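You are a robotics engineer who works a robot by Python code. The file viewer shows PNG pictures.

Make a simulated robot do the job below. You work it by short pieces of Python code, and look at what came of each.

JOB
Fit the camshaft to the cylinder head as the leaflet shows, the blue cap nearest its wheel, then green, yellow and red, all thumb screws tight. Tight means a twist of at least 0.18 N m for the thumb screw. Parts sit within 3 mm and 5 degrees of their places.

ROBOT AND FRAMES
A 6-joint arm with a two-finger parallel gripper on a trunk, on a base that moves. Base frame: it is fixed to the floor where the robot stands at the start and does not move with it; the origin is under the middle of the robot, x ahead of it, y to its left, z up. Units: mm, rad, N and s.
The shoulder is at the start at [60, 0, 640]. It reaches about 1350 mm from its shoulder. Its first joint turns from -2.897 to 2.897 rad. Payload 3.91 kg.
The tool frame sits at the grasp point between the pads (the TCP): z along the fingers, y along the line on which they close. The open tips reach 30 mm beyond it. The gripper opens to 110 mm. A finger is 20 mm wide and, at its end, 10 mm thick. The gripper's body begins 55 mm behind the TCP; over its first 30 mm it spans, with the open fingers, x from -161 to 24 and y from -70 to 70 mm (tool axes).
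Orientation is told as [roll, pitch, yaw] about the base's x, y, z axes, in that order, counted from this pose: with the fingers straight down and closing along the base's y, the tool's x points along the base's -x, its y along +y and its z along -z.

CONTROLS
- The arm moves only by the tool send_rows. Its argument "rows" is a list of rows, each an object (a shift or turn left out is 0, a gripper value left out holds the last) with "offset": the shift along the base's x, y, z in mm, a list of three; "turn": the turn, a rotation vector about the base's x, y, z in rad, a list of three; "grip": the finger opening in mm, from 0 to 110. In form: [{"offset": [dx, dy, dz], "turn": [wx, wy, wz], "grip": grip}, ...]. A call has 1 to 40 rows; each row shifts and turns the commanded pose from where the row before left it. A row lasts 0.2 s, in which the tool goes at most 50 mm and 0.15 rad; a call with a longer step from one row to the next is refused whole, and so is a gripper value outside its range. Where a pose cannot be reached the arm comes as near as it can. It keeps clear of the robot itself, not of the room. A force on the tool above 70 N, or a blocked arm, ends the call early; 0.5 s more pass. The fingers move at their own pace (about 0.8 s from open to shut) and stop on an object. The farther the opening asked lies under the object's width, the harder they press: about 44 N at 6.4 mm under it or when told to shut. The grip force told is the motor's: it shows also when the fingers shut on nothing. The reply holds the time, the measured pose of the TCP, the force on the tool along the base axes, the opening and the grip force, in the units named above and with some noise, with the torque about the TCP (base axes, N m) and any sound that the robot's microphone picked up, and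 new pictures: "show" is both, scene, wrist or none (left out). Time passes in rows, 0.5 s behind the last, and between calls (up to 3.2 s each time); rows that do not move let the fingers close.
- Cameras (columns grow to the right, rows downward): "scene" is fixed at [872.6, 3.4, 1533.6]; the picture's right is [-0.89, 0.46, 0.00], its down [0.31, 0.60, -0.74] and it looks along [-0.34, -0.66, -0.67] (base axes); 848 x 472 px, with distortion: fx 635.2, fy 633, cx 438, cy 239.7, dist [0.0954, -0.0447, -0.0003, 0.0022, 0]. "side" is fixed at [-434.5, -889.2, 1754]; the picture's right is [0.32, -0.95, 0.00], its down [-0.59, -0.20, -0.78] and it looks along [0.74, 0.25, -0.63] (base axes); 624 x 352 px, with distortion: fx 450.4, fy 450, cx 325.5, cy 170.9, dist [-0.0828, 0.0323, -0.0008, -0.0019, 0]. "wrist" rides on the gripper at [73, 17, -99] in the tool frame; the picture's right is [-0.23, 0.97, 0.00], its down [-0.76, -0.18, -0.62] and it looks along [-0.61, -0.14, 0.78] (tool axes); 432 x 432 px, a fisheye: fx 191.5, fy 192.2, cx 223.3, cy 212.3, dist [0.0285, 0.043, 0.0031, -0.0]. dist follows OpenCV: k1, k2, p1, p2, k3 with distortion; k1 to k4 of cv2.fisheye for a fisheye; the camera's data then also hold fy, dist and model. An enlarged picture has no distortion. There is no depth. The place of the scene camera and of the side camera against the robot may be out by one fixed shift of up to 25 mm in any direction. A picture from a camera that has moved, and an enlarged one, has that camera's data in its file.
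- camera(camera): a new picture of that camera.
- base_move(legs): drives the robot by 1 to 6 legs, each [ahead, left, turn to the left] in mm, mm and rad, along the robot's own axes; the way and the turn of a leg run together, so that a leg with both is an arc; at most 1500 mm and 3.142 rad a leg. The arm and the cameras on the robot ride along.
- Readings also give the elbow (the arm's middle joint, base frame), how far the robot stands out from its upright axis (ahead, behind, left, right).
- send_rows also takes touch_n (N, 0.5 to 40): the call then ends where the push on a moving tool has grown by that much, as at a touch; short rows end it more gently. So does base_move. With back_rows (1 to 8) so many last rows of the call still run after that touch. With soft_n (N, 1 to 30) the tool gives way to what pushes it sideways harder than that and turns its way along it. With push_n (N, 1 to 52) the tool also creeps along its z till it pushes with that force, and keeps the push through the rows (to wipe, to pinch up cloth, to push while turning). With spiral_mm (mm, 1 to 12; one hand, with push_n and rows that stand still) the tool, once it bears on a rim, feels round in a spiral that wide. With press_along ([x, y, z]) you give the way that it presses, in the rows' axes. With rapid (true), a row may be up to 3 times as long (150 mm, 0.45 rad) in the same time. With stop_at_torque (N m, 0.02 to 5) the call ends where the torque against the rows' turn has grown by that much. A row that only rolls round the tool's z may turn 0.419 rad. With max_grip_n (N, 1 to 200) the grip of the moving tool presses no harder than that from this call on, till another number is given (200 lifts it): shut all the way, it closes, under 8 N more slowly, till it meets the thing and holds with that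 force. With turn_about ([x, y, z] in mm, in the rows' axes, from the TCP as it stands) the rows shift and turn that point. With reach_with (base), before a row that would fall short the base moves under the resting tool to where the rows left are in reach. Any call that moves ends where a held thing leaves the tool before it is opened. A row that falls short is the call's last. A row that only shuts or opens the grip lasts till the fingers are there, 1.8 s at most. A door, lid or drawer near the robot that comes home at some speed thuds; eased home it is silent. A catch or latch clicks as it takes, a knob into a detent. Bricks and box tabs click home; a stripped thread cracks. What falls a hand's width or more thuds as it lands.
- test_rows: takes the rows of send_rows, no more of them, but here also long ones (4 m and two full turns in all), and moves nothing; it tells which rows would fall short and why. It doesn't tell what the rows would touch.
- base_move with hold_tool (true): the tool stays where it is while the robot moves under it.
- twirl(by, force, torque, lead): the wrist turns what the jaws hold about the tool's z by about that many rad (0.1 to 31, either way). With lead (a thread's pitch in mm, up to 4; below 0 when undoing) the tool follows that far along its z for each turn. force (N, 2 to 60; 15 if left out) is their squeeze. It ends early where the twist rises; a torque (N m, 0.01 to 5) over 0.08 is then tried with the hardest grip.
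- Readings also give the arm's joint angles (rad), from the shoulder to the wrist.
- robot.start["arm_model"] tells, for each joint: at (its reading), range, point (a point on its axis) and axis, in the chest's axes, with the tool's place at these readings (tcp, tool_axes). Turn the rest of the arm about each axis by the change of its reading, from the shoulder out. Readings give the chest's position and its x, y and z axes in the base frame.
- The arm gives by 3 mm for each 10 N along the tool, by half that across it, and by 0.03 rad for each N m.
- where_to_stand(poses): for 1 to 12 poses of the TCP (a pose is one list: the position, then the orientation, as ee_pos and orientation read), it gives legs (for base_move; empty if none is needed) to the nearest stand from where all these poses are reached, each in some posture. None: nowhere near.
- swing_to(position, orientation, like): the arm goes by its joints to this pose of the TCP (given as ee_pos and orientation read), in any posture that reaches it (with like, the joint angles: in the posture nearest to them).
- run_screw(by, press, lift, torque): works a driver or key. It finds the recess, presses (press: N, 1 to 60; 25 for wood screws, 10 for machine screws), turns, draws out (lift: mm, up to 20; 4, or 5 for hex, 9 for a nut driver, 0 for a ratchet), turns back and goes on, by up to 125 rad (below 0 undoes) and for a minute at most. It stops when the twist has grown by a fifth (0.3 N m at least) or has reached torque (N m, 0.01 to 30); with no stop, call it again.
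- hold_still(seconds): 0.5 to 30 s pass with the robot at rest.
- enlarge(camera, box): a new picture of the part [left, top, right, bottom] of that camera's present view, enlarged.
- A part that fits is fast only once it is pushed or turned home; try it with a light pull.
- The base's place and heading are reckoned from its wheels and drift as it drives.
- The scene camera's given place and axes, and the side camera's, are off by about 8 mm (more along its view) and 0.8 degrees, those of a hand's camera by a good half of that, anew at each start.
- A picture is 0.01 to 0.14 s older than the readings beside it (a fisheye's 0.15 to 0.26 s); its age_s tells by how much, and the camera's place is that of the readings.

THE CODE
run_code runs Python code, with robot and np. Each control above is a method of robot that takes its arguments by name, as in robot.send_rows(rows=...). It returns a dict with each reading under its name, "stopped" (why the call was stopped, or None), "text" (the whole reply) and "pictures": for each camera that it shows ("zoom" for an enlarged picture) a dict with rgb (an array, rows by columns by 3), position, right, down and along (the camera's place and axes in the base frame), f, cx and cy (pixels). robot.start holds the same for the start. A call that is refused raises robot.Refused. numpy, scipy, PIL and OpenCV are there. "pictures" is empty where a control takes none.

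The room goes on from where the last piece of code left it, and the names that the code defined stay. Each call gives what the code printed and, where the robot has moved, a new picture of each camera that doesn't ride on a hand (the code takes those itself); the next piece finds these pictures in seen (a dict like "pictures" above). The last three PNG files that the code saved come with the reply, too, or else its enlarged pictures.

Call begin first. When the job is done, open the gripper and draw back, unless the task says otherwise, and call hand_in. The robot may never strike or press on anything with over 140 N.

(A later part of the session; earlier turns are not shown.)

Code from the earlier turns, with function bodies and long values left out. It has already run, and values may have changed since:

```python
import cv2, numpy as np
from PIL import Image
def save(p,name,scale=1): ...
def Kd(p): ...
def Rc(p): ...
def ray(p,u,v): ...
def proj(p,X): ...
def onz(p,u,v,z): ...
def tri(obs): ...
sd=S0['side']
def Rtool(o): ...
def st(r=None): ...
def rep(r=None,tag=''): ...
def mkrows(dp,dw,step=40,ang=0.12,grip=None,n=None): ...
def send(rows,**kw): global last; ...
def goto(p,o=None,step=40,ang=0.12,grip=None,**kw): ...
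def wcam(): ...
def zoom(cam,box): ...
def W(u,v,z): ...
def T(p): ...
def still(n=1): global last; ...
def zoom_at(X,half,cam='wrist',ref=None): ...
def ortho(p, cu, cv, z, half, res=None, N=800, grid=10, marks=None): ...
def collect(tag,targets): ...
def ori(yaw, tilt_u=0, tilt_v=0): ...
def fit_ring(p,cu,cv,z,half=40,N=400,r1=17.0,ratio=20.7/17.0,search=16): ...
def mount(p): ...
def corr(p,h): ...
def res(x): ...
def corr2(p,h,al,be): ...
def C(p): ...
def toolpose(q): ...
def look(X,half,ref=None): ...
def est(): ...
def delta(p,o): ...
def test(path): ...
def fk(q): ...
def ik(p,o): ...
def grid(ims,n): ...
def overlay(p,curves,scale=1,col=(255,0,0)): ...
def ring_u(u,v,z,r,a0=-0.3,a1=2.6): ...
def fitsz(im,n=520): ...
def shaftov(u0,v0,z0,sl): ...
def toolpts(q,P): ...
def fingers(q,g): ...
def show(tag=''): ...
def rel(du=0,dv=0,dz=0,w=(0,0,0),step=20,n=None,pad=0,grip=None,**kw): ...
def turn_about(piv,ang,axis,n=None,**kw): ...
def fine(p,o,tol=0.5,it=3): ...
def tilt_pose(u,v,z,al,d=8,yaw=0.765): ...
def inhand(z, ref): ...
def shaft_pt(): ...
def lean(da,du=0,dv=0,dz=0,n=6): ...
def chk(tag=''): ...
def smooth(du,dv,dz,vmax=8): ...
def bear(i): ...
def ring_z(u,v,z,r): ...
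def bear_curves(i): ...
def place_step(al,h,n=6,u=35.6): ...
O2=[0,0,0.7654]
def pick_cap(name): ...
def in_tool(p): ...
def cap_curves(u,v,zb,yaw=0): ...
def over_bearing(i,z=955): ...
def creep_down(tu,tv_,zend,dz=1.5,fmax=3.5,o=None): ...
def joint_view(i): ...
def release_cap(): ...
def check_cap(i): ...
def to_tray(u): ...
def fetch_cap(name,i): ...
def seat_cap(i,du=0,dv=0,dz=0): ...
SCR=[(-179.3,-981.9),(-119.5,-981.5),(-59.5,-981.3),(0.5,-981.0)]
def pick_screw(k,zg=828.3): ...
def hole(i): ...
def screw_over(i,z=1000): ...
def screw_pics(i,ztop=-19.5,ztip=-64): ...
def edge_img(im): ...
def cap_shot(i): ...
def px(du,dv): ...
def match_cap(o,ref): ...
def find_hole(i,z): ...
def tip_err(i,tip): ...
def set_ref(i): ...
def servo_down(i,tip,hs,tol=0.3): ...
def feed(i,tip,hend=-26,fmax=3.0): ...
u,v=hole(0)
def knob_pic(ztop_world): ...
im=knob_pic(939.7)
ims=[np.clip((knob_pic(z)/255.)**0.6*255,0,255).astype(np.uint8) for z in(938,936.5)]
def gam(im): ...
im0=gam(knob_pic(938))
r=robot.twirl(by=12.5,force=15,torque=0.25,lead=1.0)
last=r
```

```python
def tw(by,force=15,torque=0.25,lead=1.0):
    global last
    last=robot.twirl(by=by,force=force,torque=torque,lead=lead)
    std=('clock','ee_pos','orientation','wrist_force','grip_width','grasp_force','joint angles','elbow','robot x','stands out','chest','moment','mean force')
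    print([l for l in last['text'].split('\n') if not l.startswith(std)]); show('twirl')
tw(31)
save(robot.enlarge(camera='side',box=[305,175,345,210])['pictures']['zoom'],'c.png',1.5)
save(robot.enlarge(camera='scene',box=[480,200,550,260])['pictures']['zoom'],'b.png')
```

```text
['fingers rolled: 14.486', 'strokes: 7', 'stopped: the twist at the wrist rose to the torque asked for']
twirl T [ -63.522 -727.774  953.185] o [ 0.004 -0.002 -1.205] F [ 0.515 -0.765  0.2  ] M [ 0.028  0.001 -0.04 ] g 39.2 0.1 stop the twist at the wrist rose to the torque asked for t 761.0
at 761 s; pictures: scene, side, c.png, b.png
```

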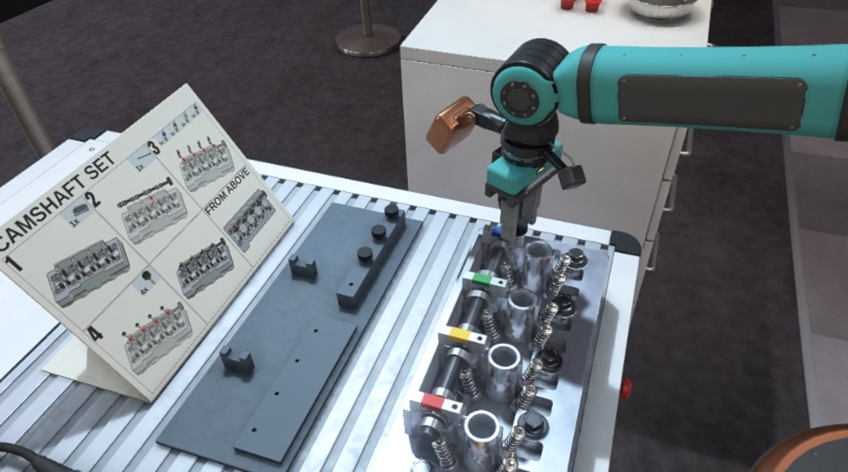

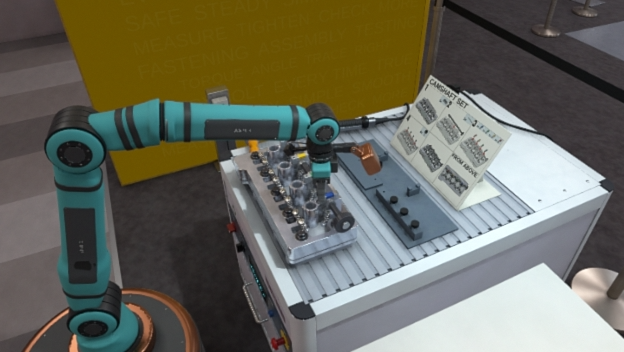

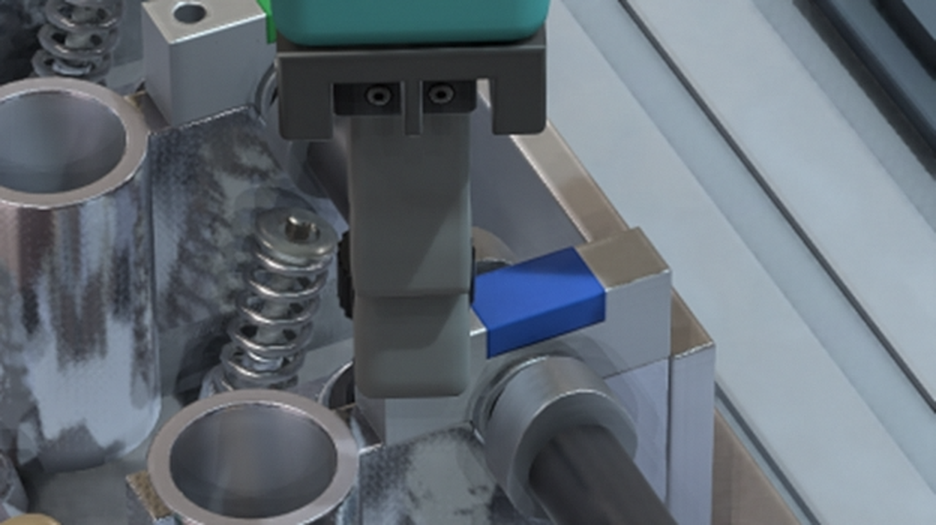

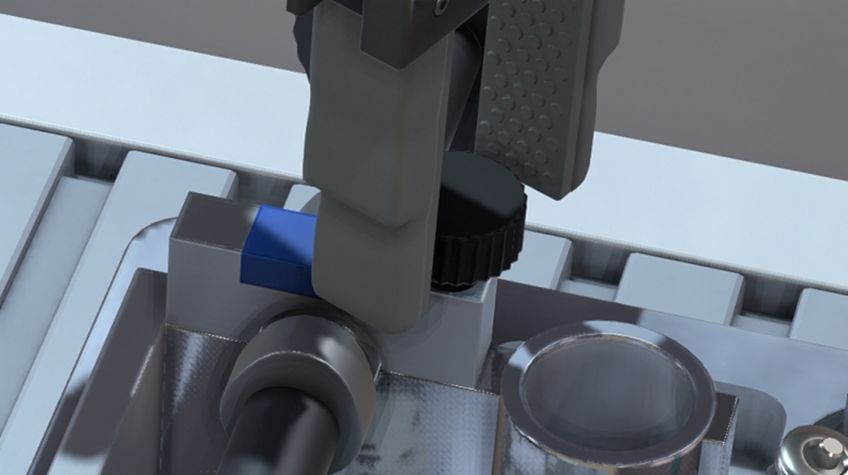

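```python
def mz(n=6):
    m=[]
    for k in range(n):
        still(); m.append(last['moment'][2])
    return np.mean(m)
def verify(i,target=0.24,step=0.012,maxn=25):
    u,v=hole(i)
    still(); m0=mz(4)
    za=zoom('wrist',[200,150,265,215])
    send([{'grip':0}],max_grip_n=200); still()
    y0=last['joint angles'][6]; print('zero %.3f closed %.3f'%(m0,mz(3)),last['grip_width'],T(last['wrist_force']))
    log=[]
    for k in range(maxn):
        send([{'turn':[0,0,-step]}]); m=mz(3); log.append((round(last['joint angles'][6]-y0,3),round(m,3)))
        if m>target: break
    print(log,'held %.3f'%mz(6),T(last['wrist_force']))
    send([{'grip':36}]); 
verify(0)
rel(0,0,30,step=8)
u,v=hole(0)
goto(W(u-10,v,995),O2,ang=0.14); still(); show()
save(robot.enlarge(camera='side',box=[305,175,345,210])['pictures']['zoom'],'c.png',1.5)
save(robot.enlarge(camera='scene',box=[480,200,550,260])['pictures']['zoom'],'b.png')
```

```text
zero 0.007 closed 0.043 24.2 [ 1.494  2.443 -0.7  ]
[(0.014, np.float64(0.087)), (0.024, np.float64(0.113)), (0.036, np.float64(0.073)), (0.043, np.float64(0.1)), (0.059, np.float64(0.093)), (0.073, np.float64(0.093)), (0.082, np.float64(0.097)), (0.097, np.float64(0.083)), (0.113, np.float64(0.097)), (0.12, np.float64(0.12)), (0.134, np.float64(0.11)), (0.144, np.float64(0.12)), (0.155, np.float64(0.12)), (0.172, np.float64(0.093)), (0.185, np.float64(0.12)), (0.193, np.float64(0.107)), (0.209, np.float64(0.11)), (0.218, np.float64(0.13)), (0.233, np.float64(0.103)), (0.244, np.float64(0.133)), (0.254, np.float64(0.11)), (0.268, np.float64(0.1)), (0.279, np.float64(0.09)), (0.293, np.float64(0.11)), (0.302, np.float64(0.11))] held 0.093 [1.023 1.511 0.   ]
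 T [ -73.764 -725.069  996.128] o [0.003 0.002 0.77 ] F [0.283 0.007 0.2  ] M [-0.007 -0.021  0.   ] g 36.0 0.1 stop None t 825.7
at 826 s; pictures: scene, side, c.png, b.png
```

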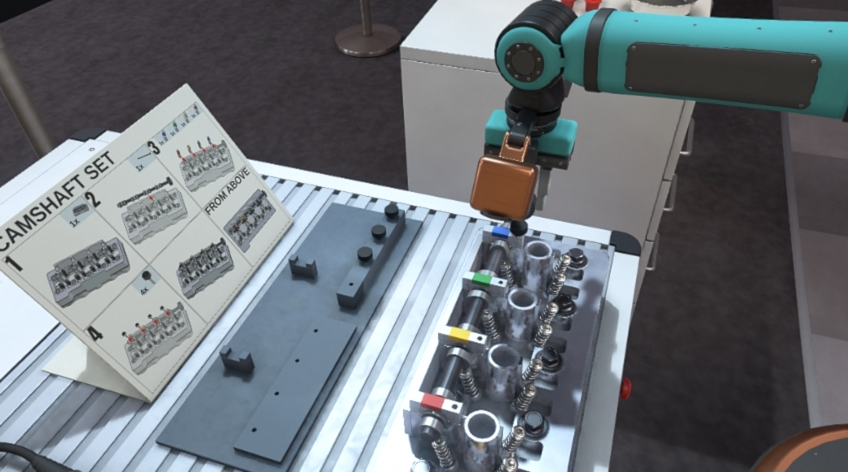

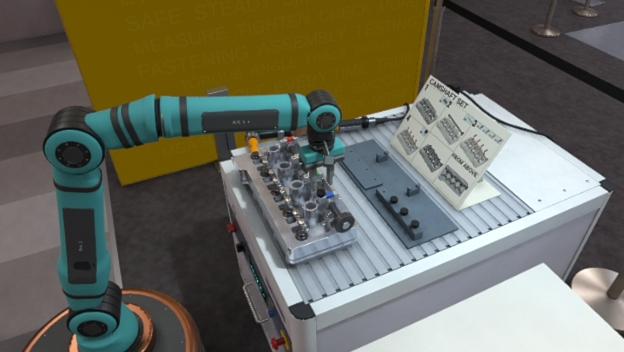

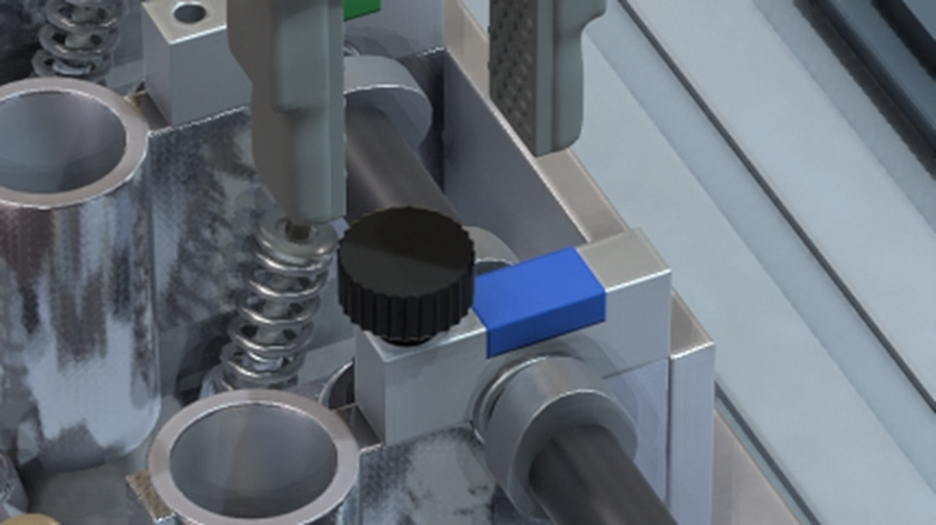

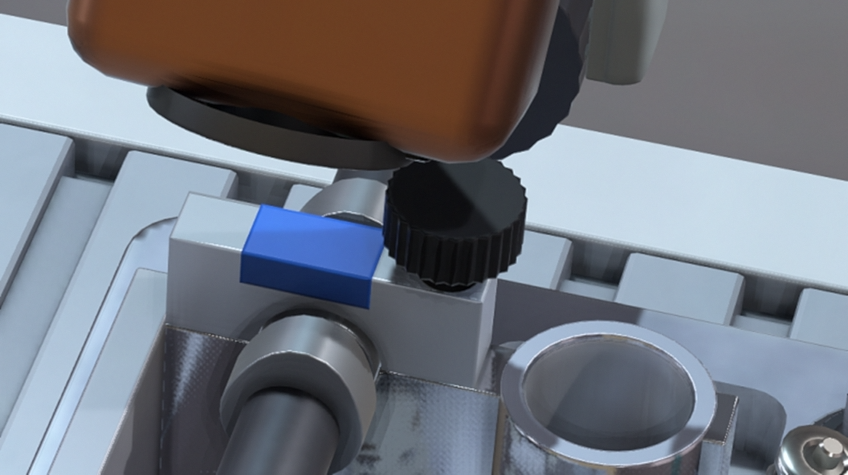

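```python
u,v=hole(0)
goto(W(u-0.3,v,975),O2,step=8); goto(W(u-0.3,v,952.5),O2,step=4,touch_n=5)
fine(W(u-0.3,v,952.5),O2,tol=0.4,it=4); show()
ims=[gam(knob_pic(933.6))]
send([{'grip':0}],max_grip_n=200); still(); show('closed')
ims.append(gam(knob_pic(933.6)))
for k in range(4):
    send([{'turn':[0,0,-0.028]}]*2); m=mz(4); print(last['joint angles'][6],round(m,3),T(last['wrist_force']),last['grip_width'])
    ims.append(gam(knob_pic(933.6)))
    if m>0.24: break
save(grid([cv2.resize(i,(500,500),interpolation=cv2.INTER_AREA) for i in ims],3),'a.png')
```

```text
T [ -64.255 -727.355  952.727] o [ 0.001 -0.001  0.769] F [ 0.217 -0.207 -0.1  ] M [ 0.007 -0.007 -0.01 ] g 36.0 0.1 stop None t 831.8
closed T [ -64.386 -727.495  952.83 ] o [ 0.002 -0.001  0.77 ] F [0.385 1.566 0.5  ] M [ 0.    -0.014 -0.03 ] g 24.4 43.5 stop None t 832.8
-1.682 0.12 [0.856 2.497 3.   ] 24.4
-1.627 0.12 [-0.5    2.958  0.1  ] 24.4
-1.571 0.135 [0.545 6.38  3.   ] 24.4
-1.517 0.092 [0.585 7.583 2.7  ] 24.4
at 844 s; pictures: scene, side, a.png
```

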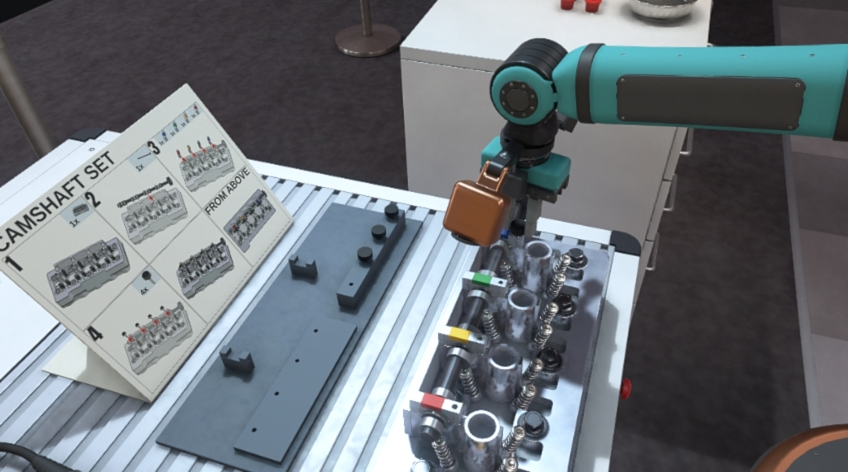

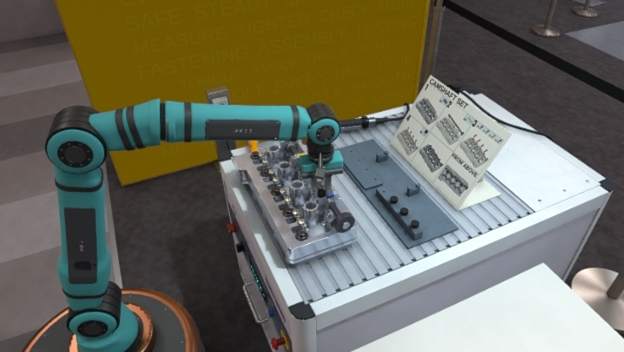

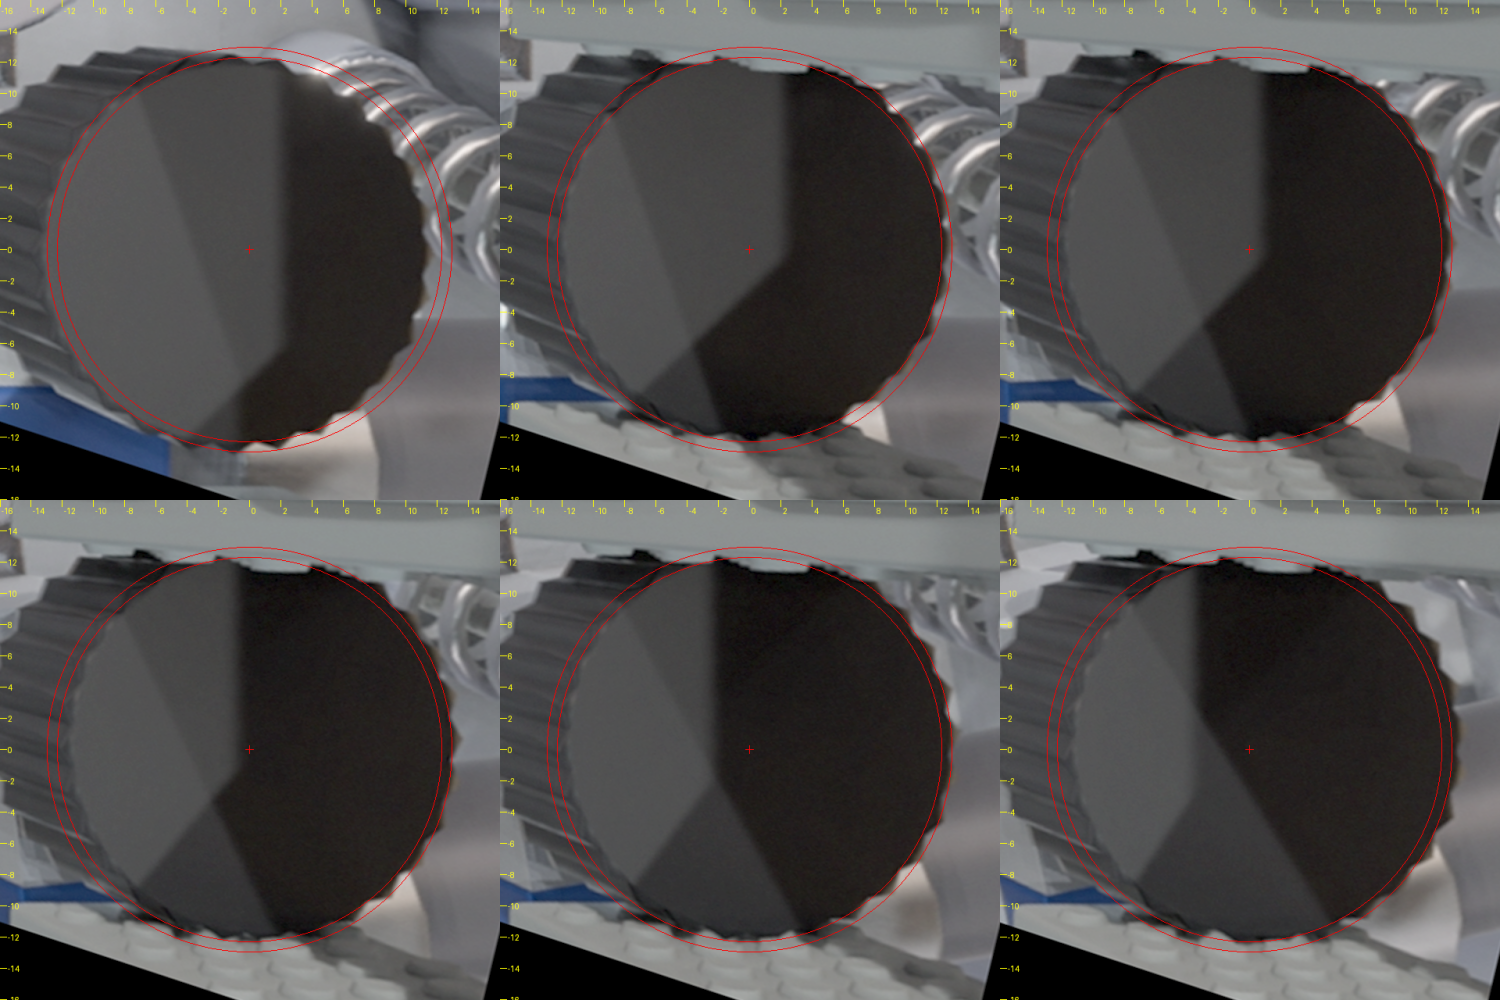

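```python
def ribs():
    z=robot.enlarge(camera='side',box=[316,184,330,200])['pictures']['zoom']['rgb']
    return z
def rib_crop(z):
    return cv2.resize(gam(gam(z[60:330,170:450])),None,fx=1.3,fy=1.3)
ims=[]
def regrip(yaw=0.95,z=952.5,i=0,du=-0.3,dv=0):
    send([{'grip':34}])
    u,v=hole(i)
    goto(W(u+du,v+dv,z),[0,0,yaw],ang=0.14)
    fine(W(u+du,v+dv,z),[0,0,yaw],tol=0.4,it=4)
    send([{'grip':0}],max_grip_n=200); still(); show('regrip')
regrip(); ims.append(rib_crop(ribs()))
for th,sp in [(0.15,0.02),(0.2,0.02)]:
    y0=last['joint angles'][6]
    r=send([{'turn':[0,0,-sp]}]*12,stop_at_torque=th); print(th,sp,round(last['joint angles'][6]-y0,3),last['moment'],last['stopped'],round(mz(4),3),T(last['wrist_force']))
    regrip(); ims.append(rib_crop(ribs()))
save(grid(ims,3),'a.png')
```

```text
regrip T [ -63.    -727.074  952.922] o [-0.005 -0.005  0.944] F [ 1.272 -2.726  1.   ] M [-0.063 -0.023  0.01 ] g 24.0 44.1 stop None t 850.2
0.15 0.02 0.007 [-0.01, -0.01, -0.08] stopped in row 3: the torque grew by the amount asked; the commanded pose is now the measured one -0.035 [1.139 2.505 0.2  ]
regrip T [ -64.263 -727.077  952.688] o [0.    0.008 0.952] F [-3.469  0.124 -0.5  ] M [-0.036  0.006  0.   ] g 24.2 44.4 stop None t 857.9
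0.2 0.02 0.011 [-0.03, 0.01, -0.16] stopped in row 3: the torque grew by the amount asked; the commanded pose is now the measured one -0.042 [ 0.704  2.918 -0.1  ]
regrip T [ -62.817 -727.005  951.768] o [ 0.001 -0.003  0.949] F [-0.664 -4.473 -0.1  ] M [-0.043  0.013 -0.02 ] g 24.2 44.5 stop None t 865.0
at 865 s; pictures: scene, side, a.png
```

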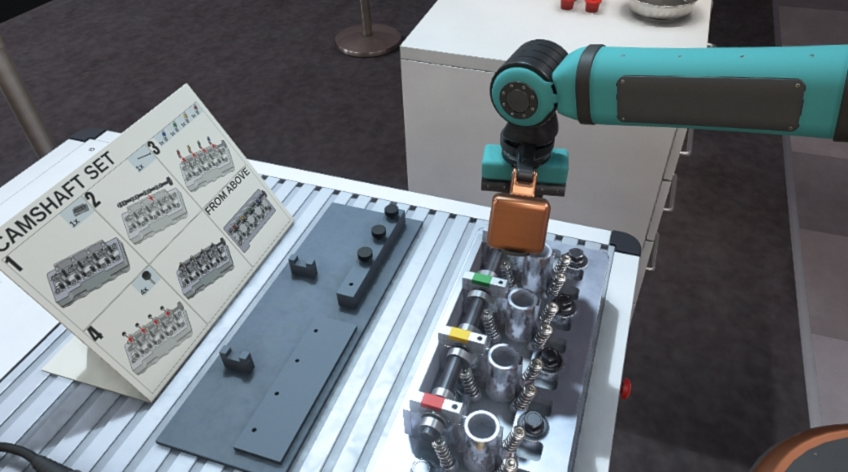

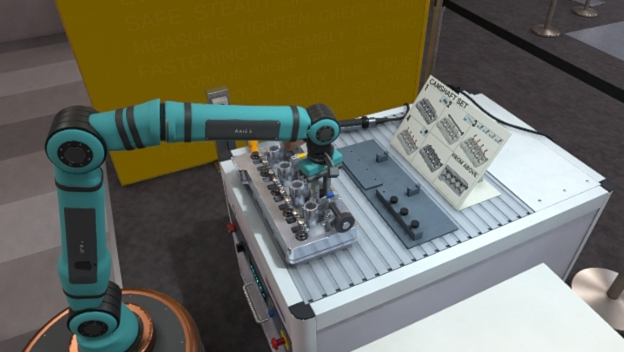

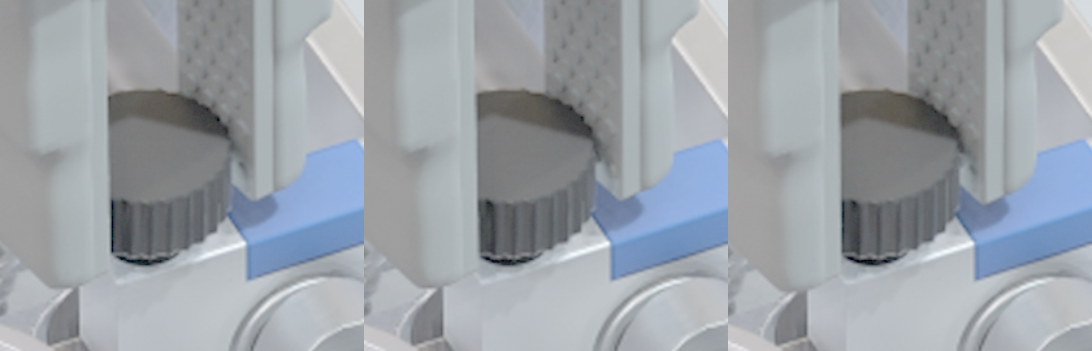

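```python
for th,sp in [(0.25,0.02),(0.30,0.02)]:
    y0=last['joint angles'][6]
    r=send([{'turn':[0,0,-sp]}]*15,stop_at_torque=th); print(th,sp,round(last['joint angles'][6]-y0,3),last['moment'],last['stopped'],round(mz(2),3),T(last['wrist_force']),[l for l in r['text'].split('\n') if 'sound' in l or 'heard' in l])
    regrip(); ims.append(rib_crop(ribs()))
save(np.vstack([cv2.resize(i[170:280,90:260],None,fx=4,fy=2) for i in ims]),'a.png')
```

```text
0.25 0.02 0.023 [-0.03, 0.0, -0.1] stopped in row 3: the torque grew by the amount asked; the commanded pose is now the measured one -0.04 [ 0.914  2.994 -0.3  ] []
regrip T [ -61.961 -727.149  952.125] o [-0.     0.001  0.955] F [ 2.316 -2.063 -0.1  ] M [-0.042 -0.029  0.01 ] g 24.4 44.0 stop None t 872.0
0.3 0.02 0.293 [-0.03, -0.02, 0.26] None 0.115 [-1.564 -5.274 -0.4  ] []
regrip T [ -64.74  -727.015  952.236] o [ 0.002 -0.001  0.946] F [-2.911 -2.337  0.   ] M [ 0.041  0.072 -0.02 ] g 24.1 44.2 stop None t 884.6
at 885 s; pictures: scene, side, a.png
```

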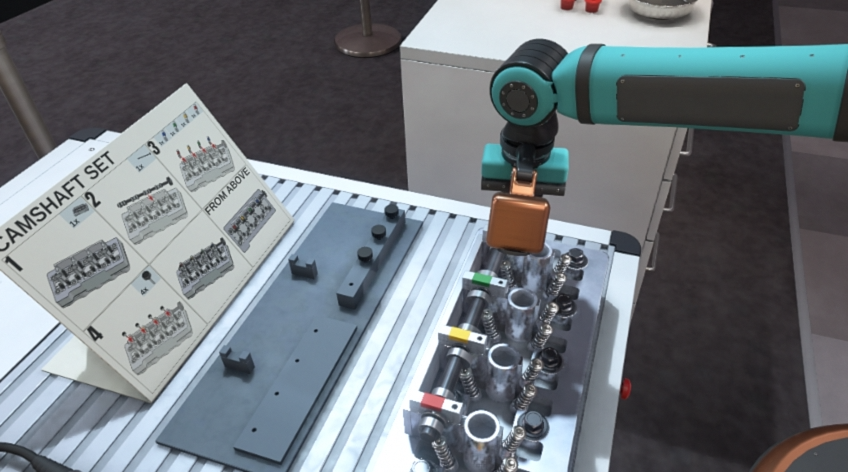

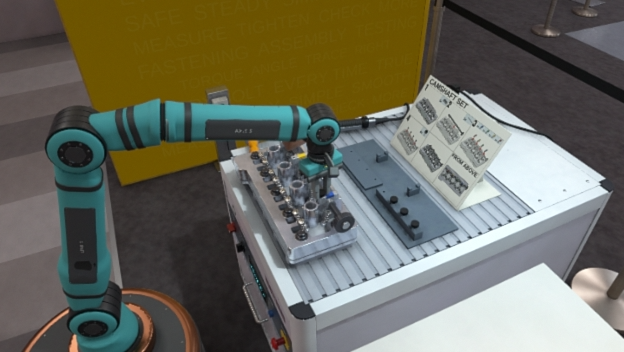

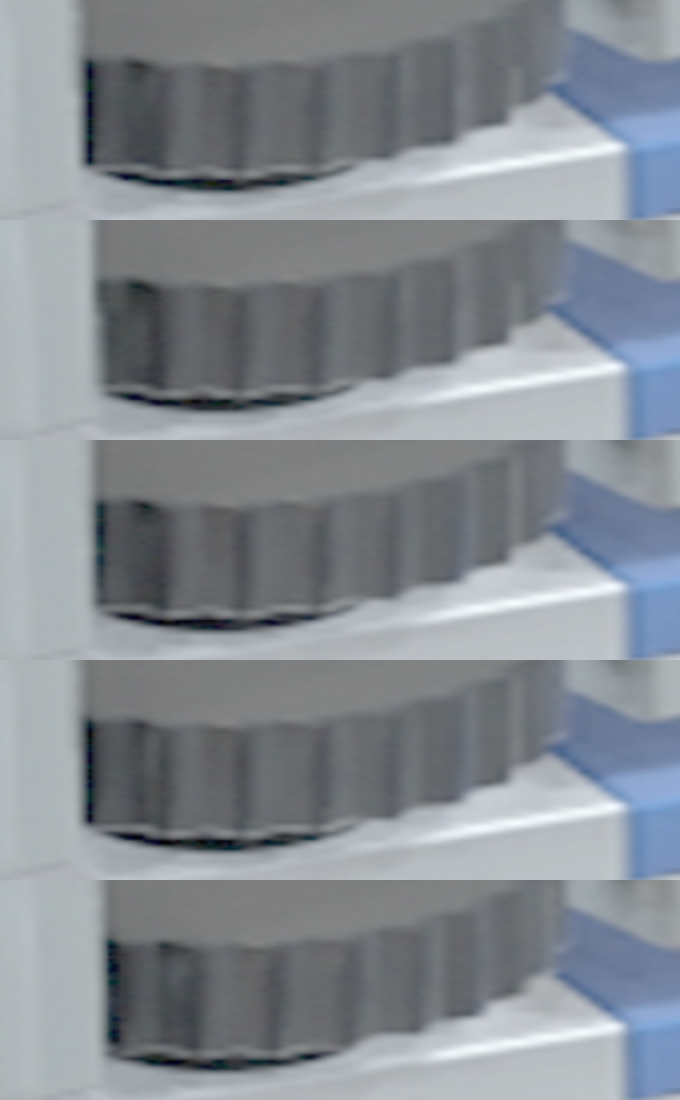

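```python
ims=ims[-1:]
for th,sp in [(0.36,0.02),(0.36,0.02)]:
    y0=last['joint angles'][6]
    r=send([{'turn':[0,0,-sp]}]*15,stop_at_torque=th); print(th,sp,round(last['joint angles'][6]-y0,3),last['moment'],last['stopped'],T(last['wrist_force']),[l for l in r['text'].split('\n') if 'sound' in l or 'heard' in l])
    regrip(); ims.append(rib_crop(ribs()))
save(np.vstack([cv2.resize(i[170:280,90:260],None,fx=4,fy=2) for i in ims]),'a.png')
```

```text
0.36 0.02 0.018 [-0.02, -0.01, -0.06] stopped in row 3: the torque grew by the amount asked; the commanded pose is now the measured one [0.667 1.573 0.3  ] []
regrip T [ -63.655 -726.863  953.491] o [-0.006 -0.002  0.945] F [ 1.257 -4.919 -0.3  ] M [-0.105 -0.038  0.03 ] g 24.2 44.3 stop None t 890.5
0.36 0.02 0.018 [-0.03, -0.05, -0.1] stopped in row 3: the torque grew by the amount asked; the commanded pose is now the measured one [ 0.961  1.156 -0.6  ] []
regrip T [ -63.427 -726.356  953.284] o [ 0.003 -0.004  0.949] F [-1.384  1.592  0.   ] M [ 0.014 -0.014 -0.04 ] g 24.4 44.1 stop None t 895.8
at 896 s; pictures: scene, side, a.png
```

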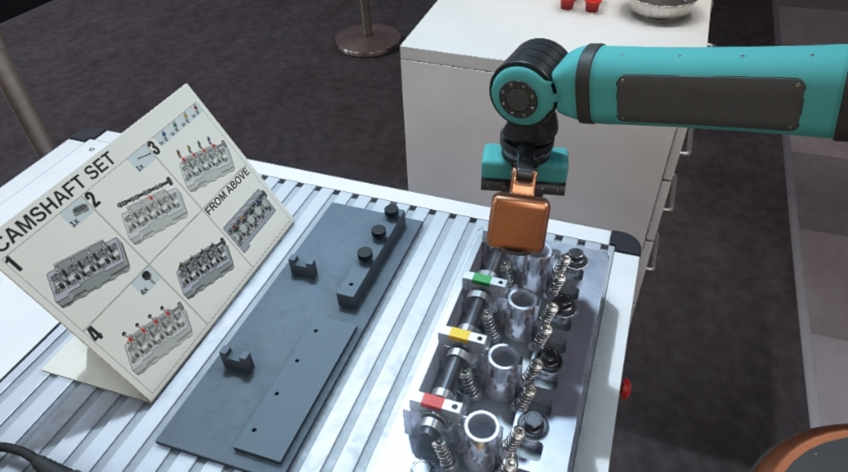

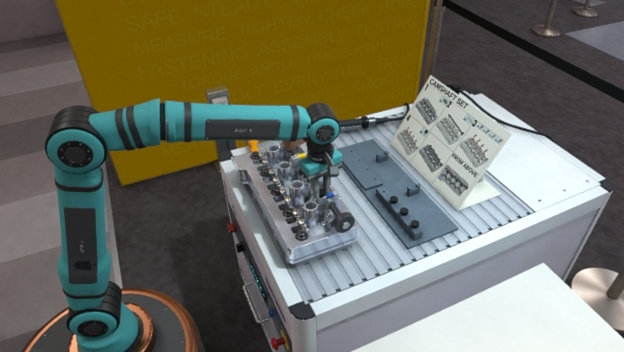

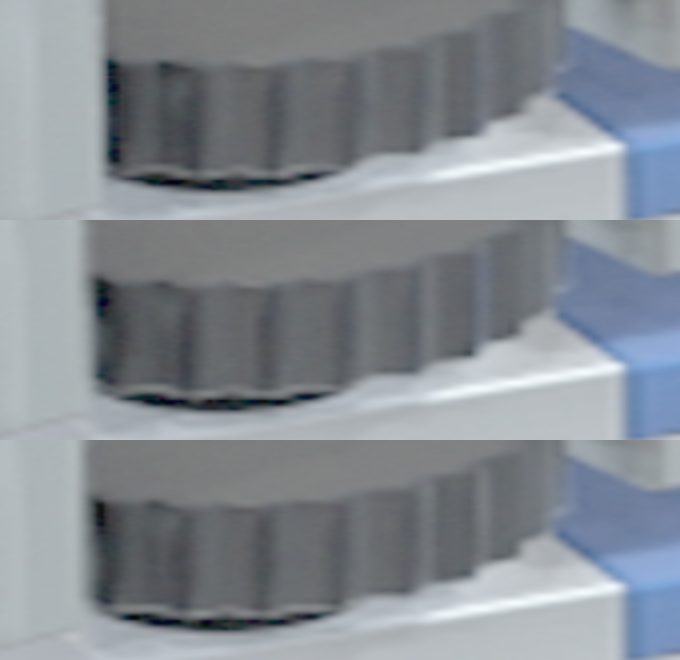

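```python
ims=ims[-1:]
for k in range(3):
    y0=last['joint angles'][6]
    r=send([{'turn':[0,0,-0.01]}]*18); m=[last['moment'][2]]
    for j in range(3): send([{}]); m.append(last['moment'][2])
    print(round(last['joint angles'][6]-y0,3),m,T(last['wrist_force']),[l for l in r['text'].split('\n') if 'sound' in l or 'heard' in l])
    regrip(); ims.append(rib_crop(ribs()))
save(np.vstack([cv2.resize(i[170:280,90:260],None,fx=4,fy=2) for i in ims]),'a.png')
```

```text
0.167 [0.33, 0.19, 0.16, 0.11] [1.48  3.008 2.5  ] []
regrip T [ -64.174 -726.705  953.362] o [-0.002 -0.     0.948] F [-2.747  2.335 -0.3  ] M [ 0.014  0.    -0.03 ] g 23.7 44.0 stop None t 905.1
0.173 [0.29, 0.17, 0.14, 0.13] [0.976 3.349 0.6  ] []
regrip T [ -63.653 -726.905  952.849] o [ 0.001 -0.     0.954] F [-1.078 -4.908 -0.7  ] M [-0.028 -0.001  0.04 ] g 24.3 43.5 stop None t 915.1
0.176 [0.18, 0.18, 0.14, 0.12] [-0.165 -7.431  0.2  ] []
regrip T [ -63.381 -727.451  952.083] o [-0.005  0.002  0.944] F [ 2.436 -1.211  0.3  ] M [-0.057 -0.001 -0.03 ] g 23.9 43.9 stop None t 925.6
at 926 s; pictures: scene, side, a.png
```

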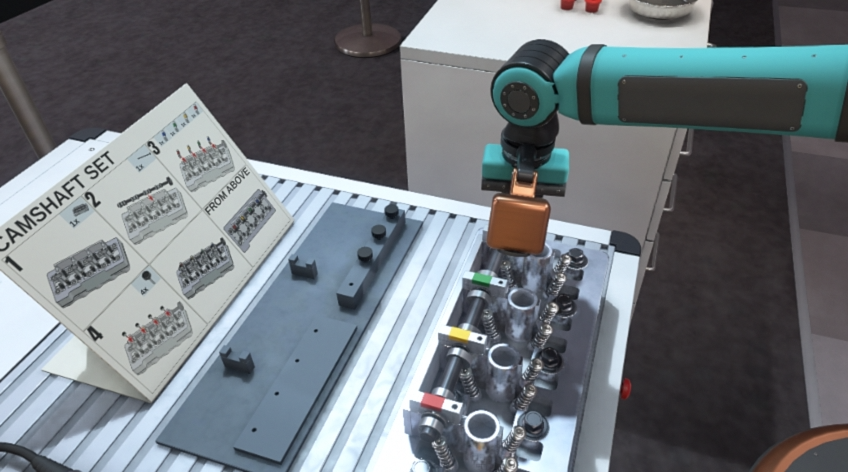

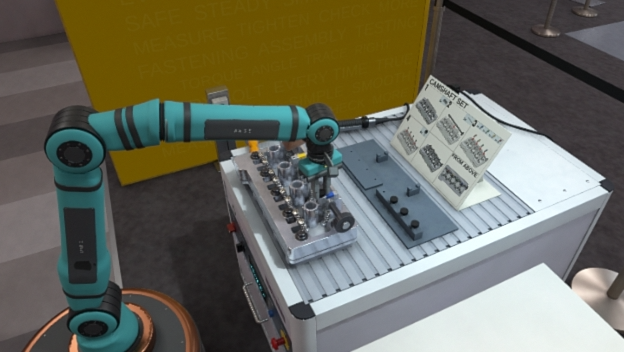

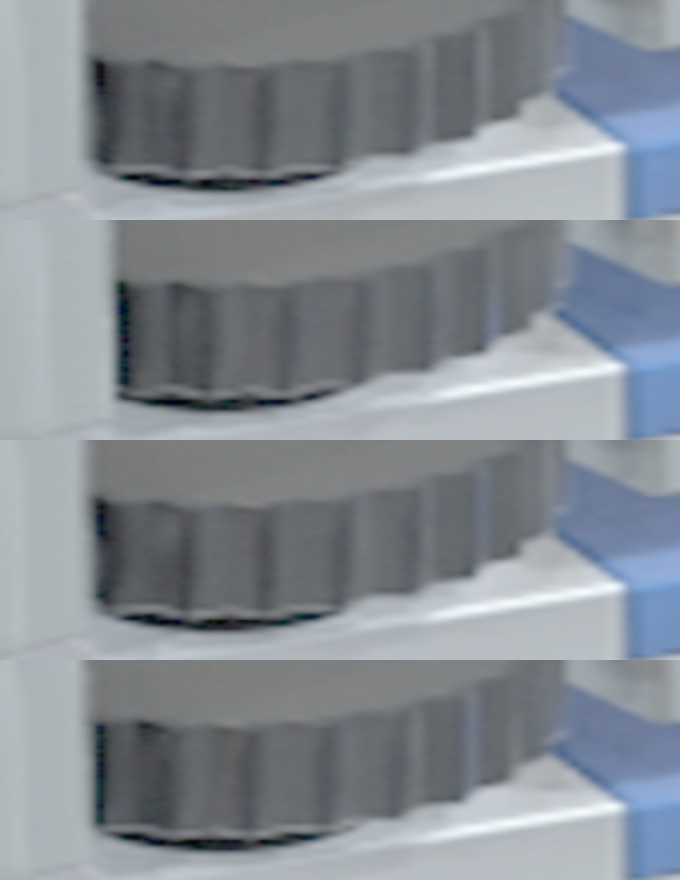

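```python
ims=ims[-1:]
y0=last['joint angles'][6]
r=send([{'turn':[0,0,-0.012]}]*3); print(r['text'])
out=[]
for t in [0.5,0.5,0.5,1,1,2,2,4,4,8,8]:
    last=robot.hold_still(seconds=t); out.append((last['clock'],last['moment'][2],round(last['joint angles'][6]-y0,3)))
print(out)
ims.append(rib_crop(ribs()))
save(np.vstack([cv2.resize(i[170:280,90:260],None,fx=4,fy=2) for i in ims]),'a.png')
```

```text
clock: 926.5
ee_pos: [454.3, -571.6, 952.1]
orientation: [-0.006, 0.002, 0.924]
wrist_force: [3.0, -3.0, 0.2]
moment: [0.0, 0.02, 0.29]
grip_width: 24.0
grasp_force: 43.9
joint angles: [0.967, 0.161, 0.0, 1.599, 0.002, 1.37, -1.892]
elbow: [137.3, -118.1, 1217.0]
joints allow a turn about the tool's z of: [4.887, -1.047]
robot x, y, heading: [-0.7, 1.5, 0.004]
stands out: [584.0, 305.0, 305.0, 643.0]
chest position: [61.9, -4.4, 640.5]
chest axes: [[1.0, 0.0, -0.0035], [0.0, 1.0, 0.0045], [0.0035, -0.0045, 1.0]]
[(927.0, 0.12, 0.026), (927.5, 0.14, 0.028), (928.0, 0.16, 0.028), (929.0, 0.11, 0.028), (930.0, 0.12, 0.028), (932.0, 0.14, 0.028), (934.0, 0.07, 0.03), (938.0, 0.07, 0.03), (942.0, 0.04, 0.03), (950.0, 0.04, 0.03), (958.0, 0.06, 0.031)]
at 958 s; pictures: scene, side, a.png
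```

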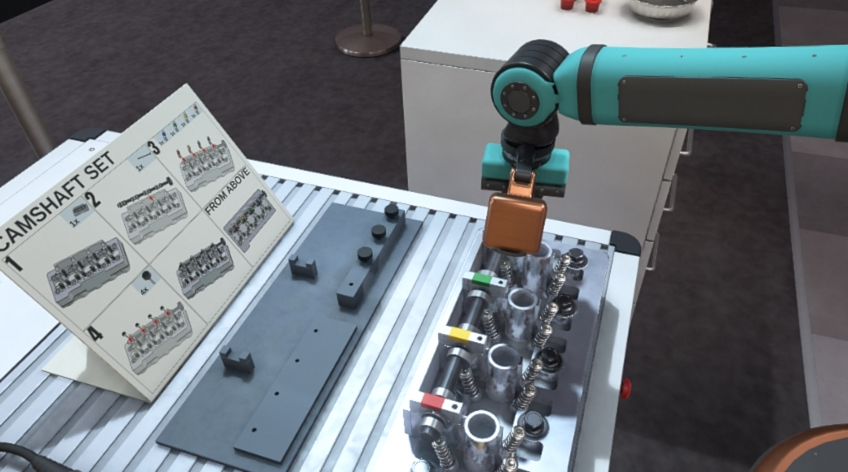

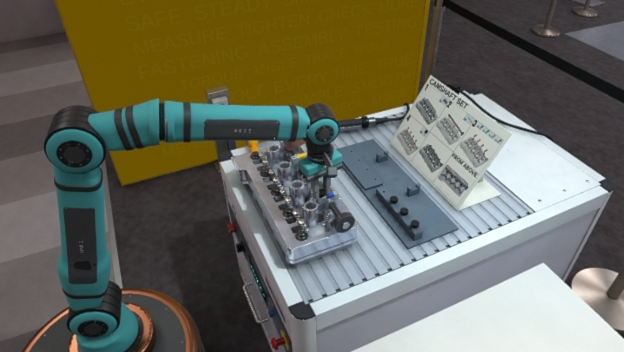

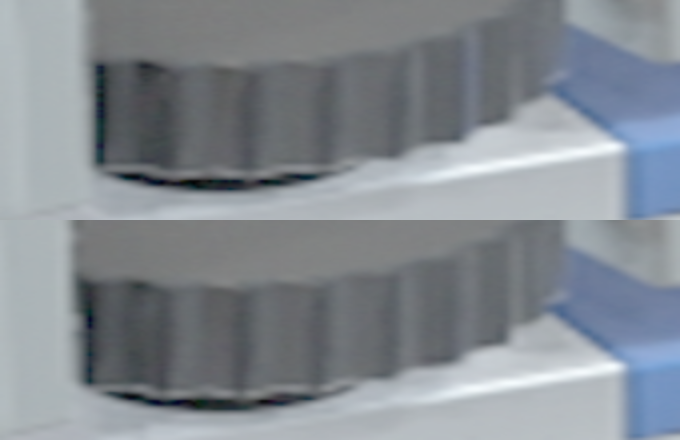

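```python
send([{'grip':38}]); rel(0,0,35,step=8)
goto(W(hole(0)[0],hole(0)[1],1000),O2)
def fetch_screw(k,i):
    to_tray(SCR[k][0])
    za,zb,zc,pg=pick_screw(k,zg=827.8)
    screw_over(i); show('over')
    screw_pics(i,ztop=807.3-pg[2],ztip=807.3-pg[2]-47)
    im=np.array(Image.open('a.png')); save(gam(im),'a.png')
    return pg
pg=fetch_screw(2,1)
```

```text
at screw T [ -59.811 -981.42   828.174] o [-0.002 -0.001  0.77 ] F [-0.62  -0.652  0.   ] M [-0.021 -0.008  0.   ] g 38.4 0.1 stop None t 969.6
closed T [ -60.087 -981.729  827.97 ] o [-0.    -0.002  0.77 ] F [ 0.993 -0.116 -0.4  ] M [0.042 0.001 0.01 ] g 24.5 44.3 stop None t 970.6
lift T [ -59.301 -982.626  839.51 ] o [0.001 0.    0.769] F [0.196 0.642 0.7  ] M [ 0.015 -0.028  0.   ] g 24.5 43.7 stop None t 972.2
lift T [ -59.555 -981.974  878.535] o [0.    0.001 0.77 ] F [-0.765 -0.515 -0.5  ] M [ 0.    -0.014 -0.01 ] g 24.5 43.8 stop None t 975.7
over T [  38.125 -725.772  999.686] o [ 0.004 -0.     0.762] F [ 0.004 -0.141  0.1  ] M [ 0.007  0.021 -0.01 ] g 24.5 43.8 stop None t 981.9
at 982 s; pictures: scene, side, a.png
```

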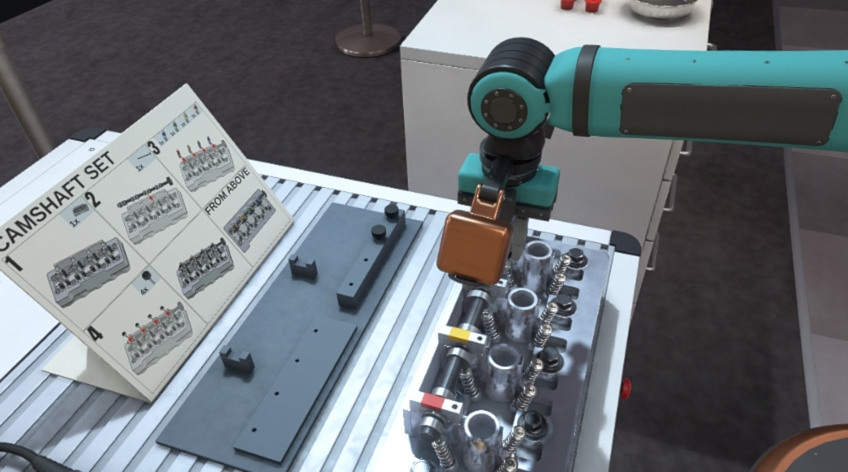

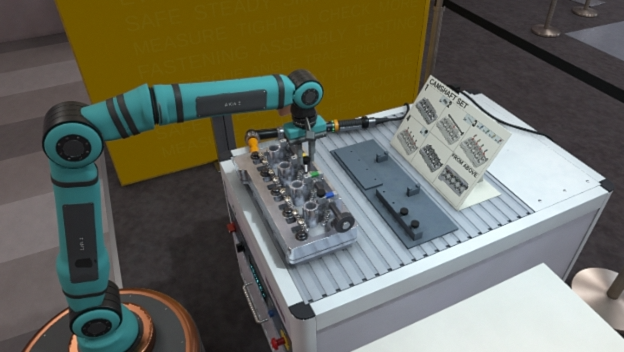

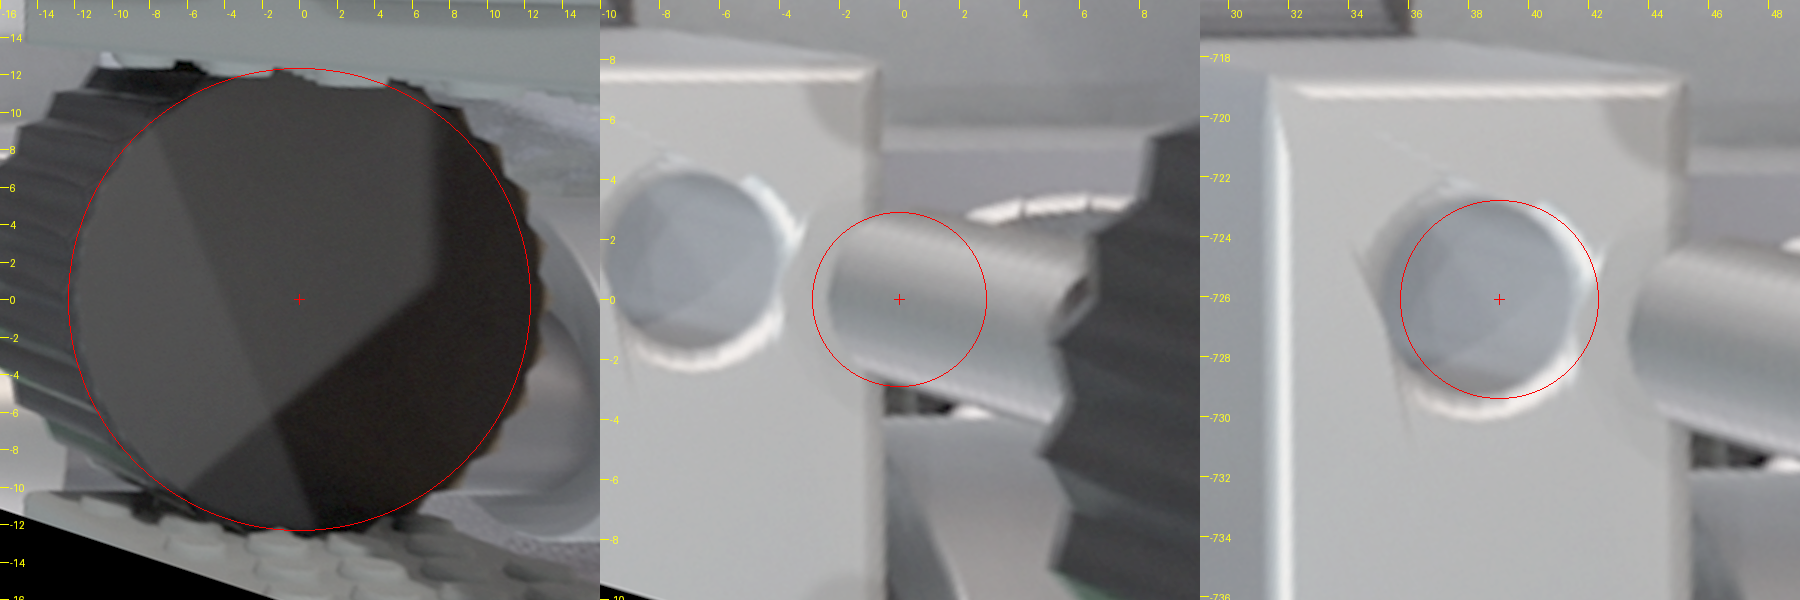

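```python
tip=(0.45,0.0,807.3-pg[2]-47)
o=set_ref(1); ims=servo_down(1,tip,[8,2.5]); e=feed(1,tip); show()
save(grid([o[::2,::2]]+ims,3),'a.png')
```

```text
hole [  38.225 -726.019] 3.2606389710434622
h 17.6 err -0.35 -0.55 score 0.99 F [ 0.004 -0.141  0.1  ]
h 8.0 err 0.38 -0.13 score 0.98 F [ 0.417  0.294 -0.5  ]
h 7.3 err -0.46 0.02 score 0.97 F [-0.225  0.489 -0.1  ]
h 7.3 err -0.55 0.06 score 0.97 F [0.848 0.022 0.2  ]
h 7.4 err -0.51 0.02 score 0.97 F [0.123 0.71  0.8  ]
h 7.3 err -0.52 0.07 score 0.97 F [0.207 0.217 0.6  ]
h 8.7 err -0.00 -0.08 score 0.97 F [ 0.21   0.076 -0.4  ]
h 8.7 err -0.00 -0.08 score 0.96 F [ 0.21   0.076 -0.4  ]
h 1.5 err -0.16 0.28 score 0.86 F [ 0.638 -0.055  0.1  ]
h 2.1 err 0.25 0.13 score 0.97 F [-0.58   0.551  0.2  ]
h 2.1 err 0.25 0.13 score 0.97 F [-0.58   0.551  0.2  ]
h 2.2 err 0.58 -0.28 score 0.97 F [ 0.511 -0.624 -1.2  ]
h 0.9 err -0.23 -0.13 score 0.97 F [ 0.562  0.156 -0.4  ]
h -1.4 err -0.24 -0.45 score 0.95 F [-0.855  0.261 -0.4  ]
h -2.5 err 0.08 -0.03 score 0.94 F [0.475 0.79  0.6  ]
h -4.8 err 0.54 -0.07 score 0.94 F [ 0.384 -1.193 -0.5  ]
h -6.4 err 0.19 0.70 score 0.95 F [0.279 0.149 0.3  ]
h -8.7 err -0.24 0.25 score 0.94 F [ 0.566  0.014 -0.1  ]
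h -10.4 err -0.56 0.42 score 0.91 F [ 0.736 -1.113  0.5  ]
h -13.7 err -0.18 0.25 score 0.86 F [-0.254 -1.138  0.1  ]
h -15.7 err -0.56 -0.04 score 0.74 F [0.558 0.297 0.2  ]
h -18.4 err -0.05 0.26 score 0.70 F [ 0.08  -0.352 -0.6  ]
h -20.0 err -0.99 0.11 score 0.75 F [ 1.363 -0.743 -0.1  ]
h -20.6 err -0.44 0.36 score 0.66 F [0.566 0.014 0.4  ]
h -22.0 err -0.58 0.05 score 0.48 F [ 1.33 -2.23 -0.3 ]
h -22.0 err -0.09 -0.20 score 0.32 F [ 0.587 -0.834  2.5  ]
h -21.8 err 0.04 -0.21 score 0.33 F [-1.149  0.678  6.2  ]
 T [  37.927 -725.625  960.232] o [0.003 0.003 0.762] F [-1.149  0.678  6.2  ] M [-0.015  0.042  0.04 ] g 24.5 44.1 stop None t 998.0
at 998 s; pictures: scene, side, a.png
```

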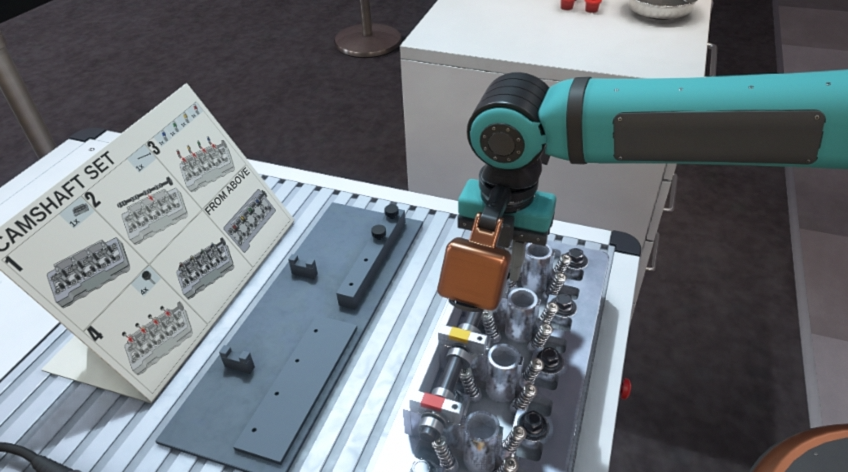

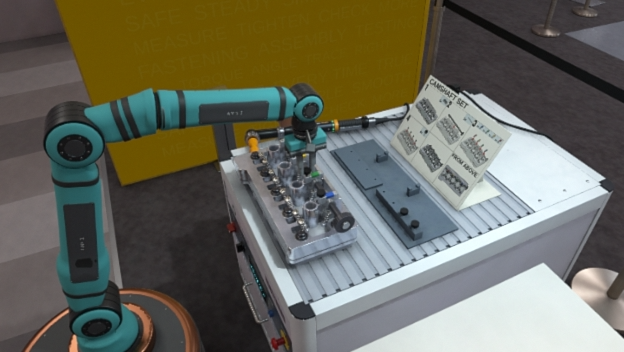

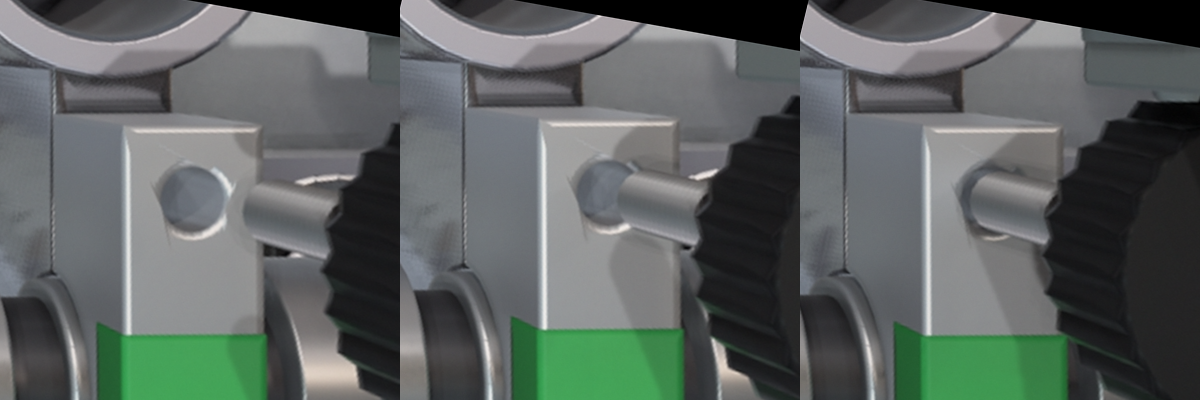

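```python
def side_box(i):
    u,v=hole(i); c=proj(sd,W(u,v,925))[0]+SOFF
    return [c[0]-18,c[1]-15,c[0]+18,c[1]+15]
u,v=hole(0); SOFF=np.array([322.5,193.5])-proj(sd,W(u,v,925))[0]; print(SOFF)
def side_pic(i): return robot.enlarge(camera='side',box=[int(round(x)) for x in side_box(i)])['pictures']['zoom']['rgb']
def settle(i):
    s0=side_pic(i)
    rel(0,0,1.5); send([{'grip':33}]); show('open')
    u,v=hole(i)
    fine(W(u-0.3,v,958),O2,tol=0.4,it=4); show()
    s1=side_pic(i)
    save(grid([gam(knob_pic(z)) for z in(939.7,938)],2),'a.png'); save(grid([s0,s1],2),'c.png',1.3)
settle(1)
```

```text
[4.695 3.352]
open T [  37.624 -725.787  959.292] o [ 0.007 -0.001  0.763] F [-0.362  0.344  0.3  ] M [-0.007 -0.007 -0.01 ] g 33.5 0.0 stop None t 999.5
 T [  37.146 -726.391  956.6  ] o [ 0.004 -0.005  0.764] F [ 0.141  0.004 -0.7  ] M [ 0.022 -0.049 -0.01 ] g 33.5 0.0 stop None t 1002.2
at 1002 s; pictures: scene, side, a.png, c.png
```

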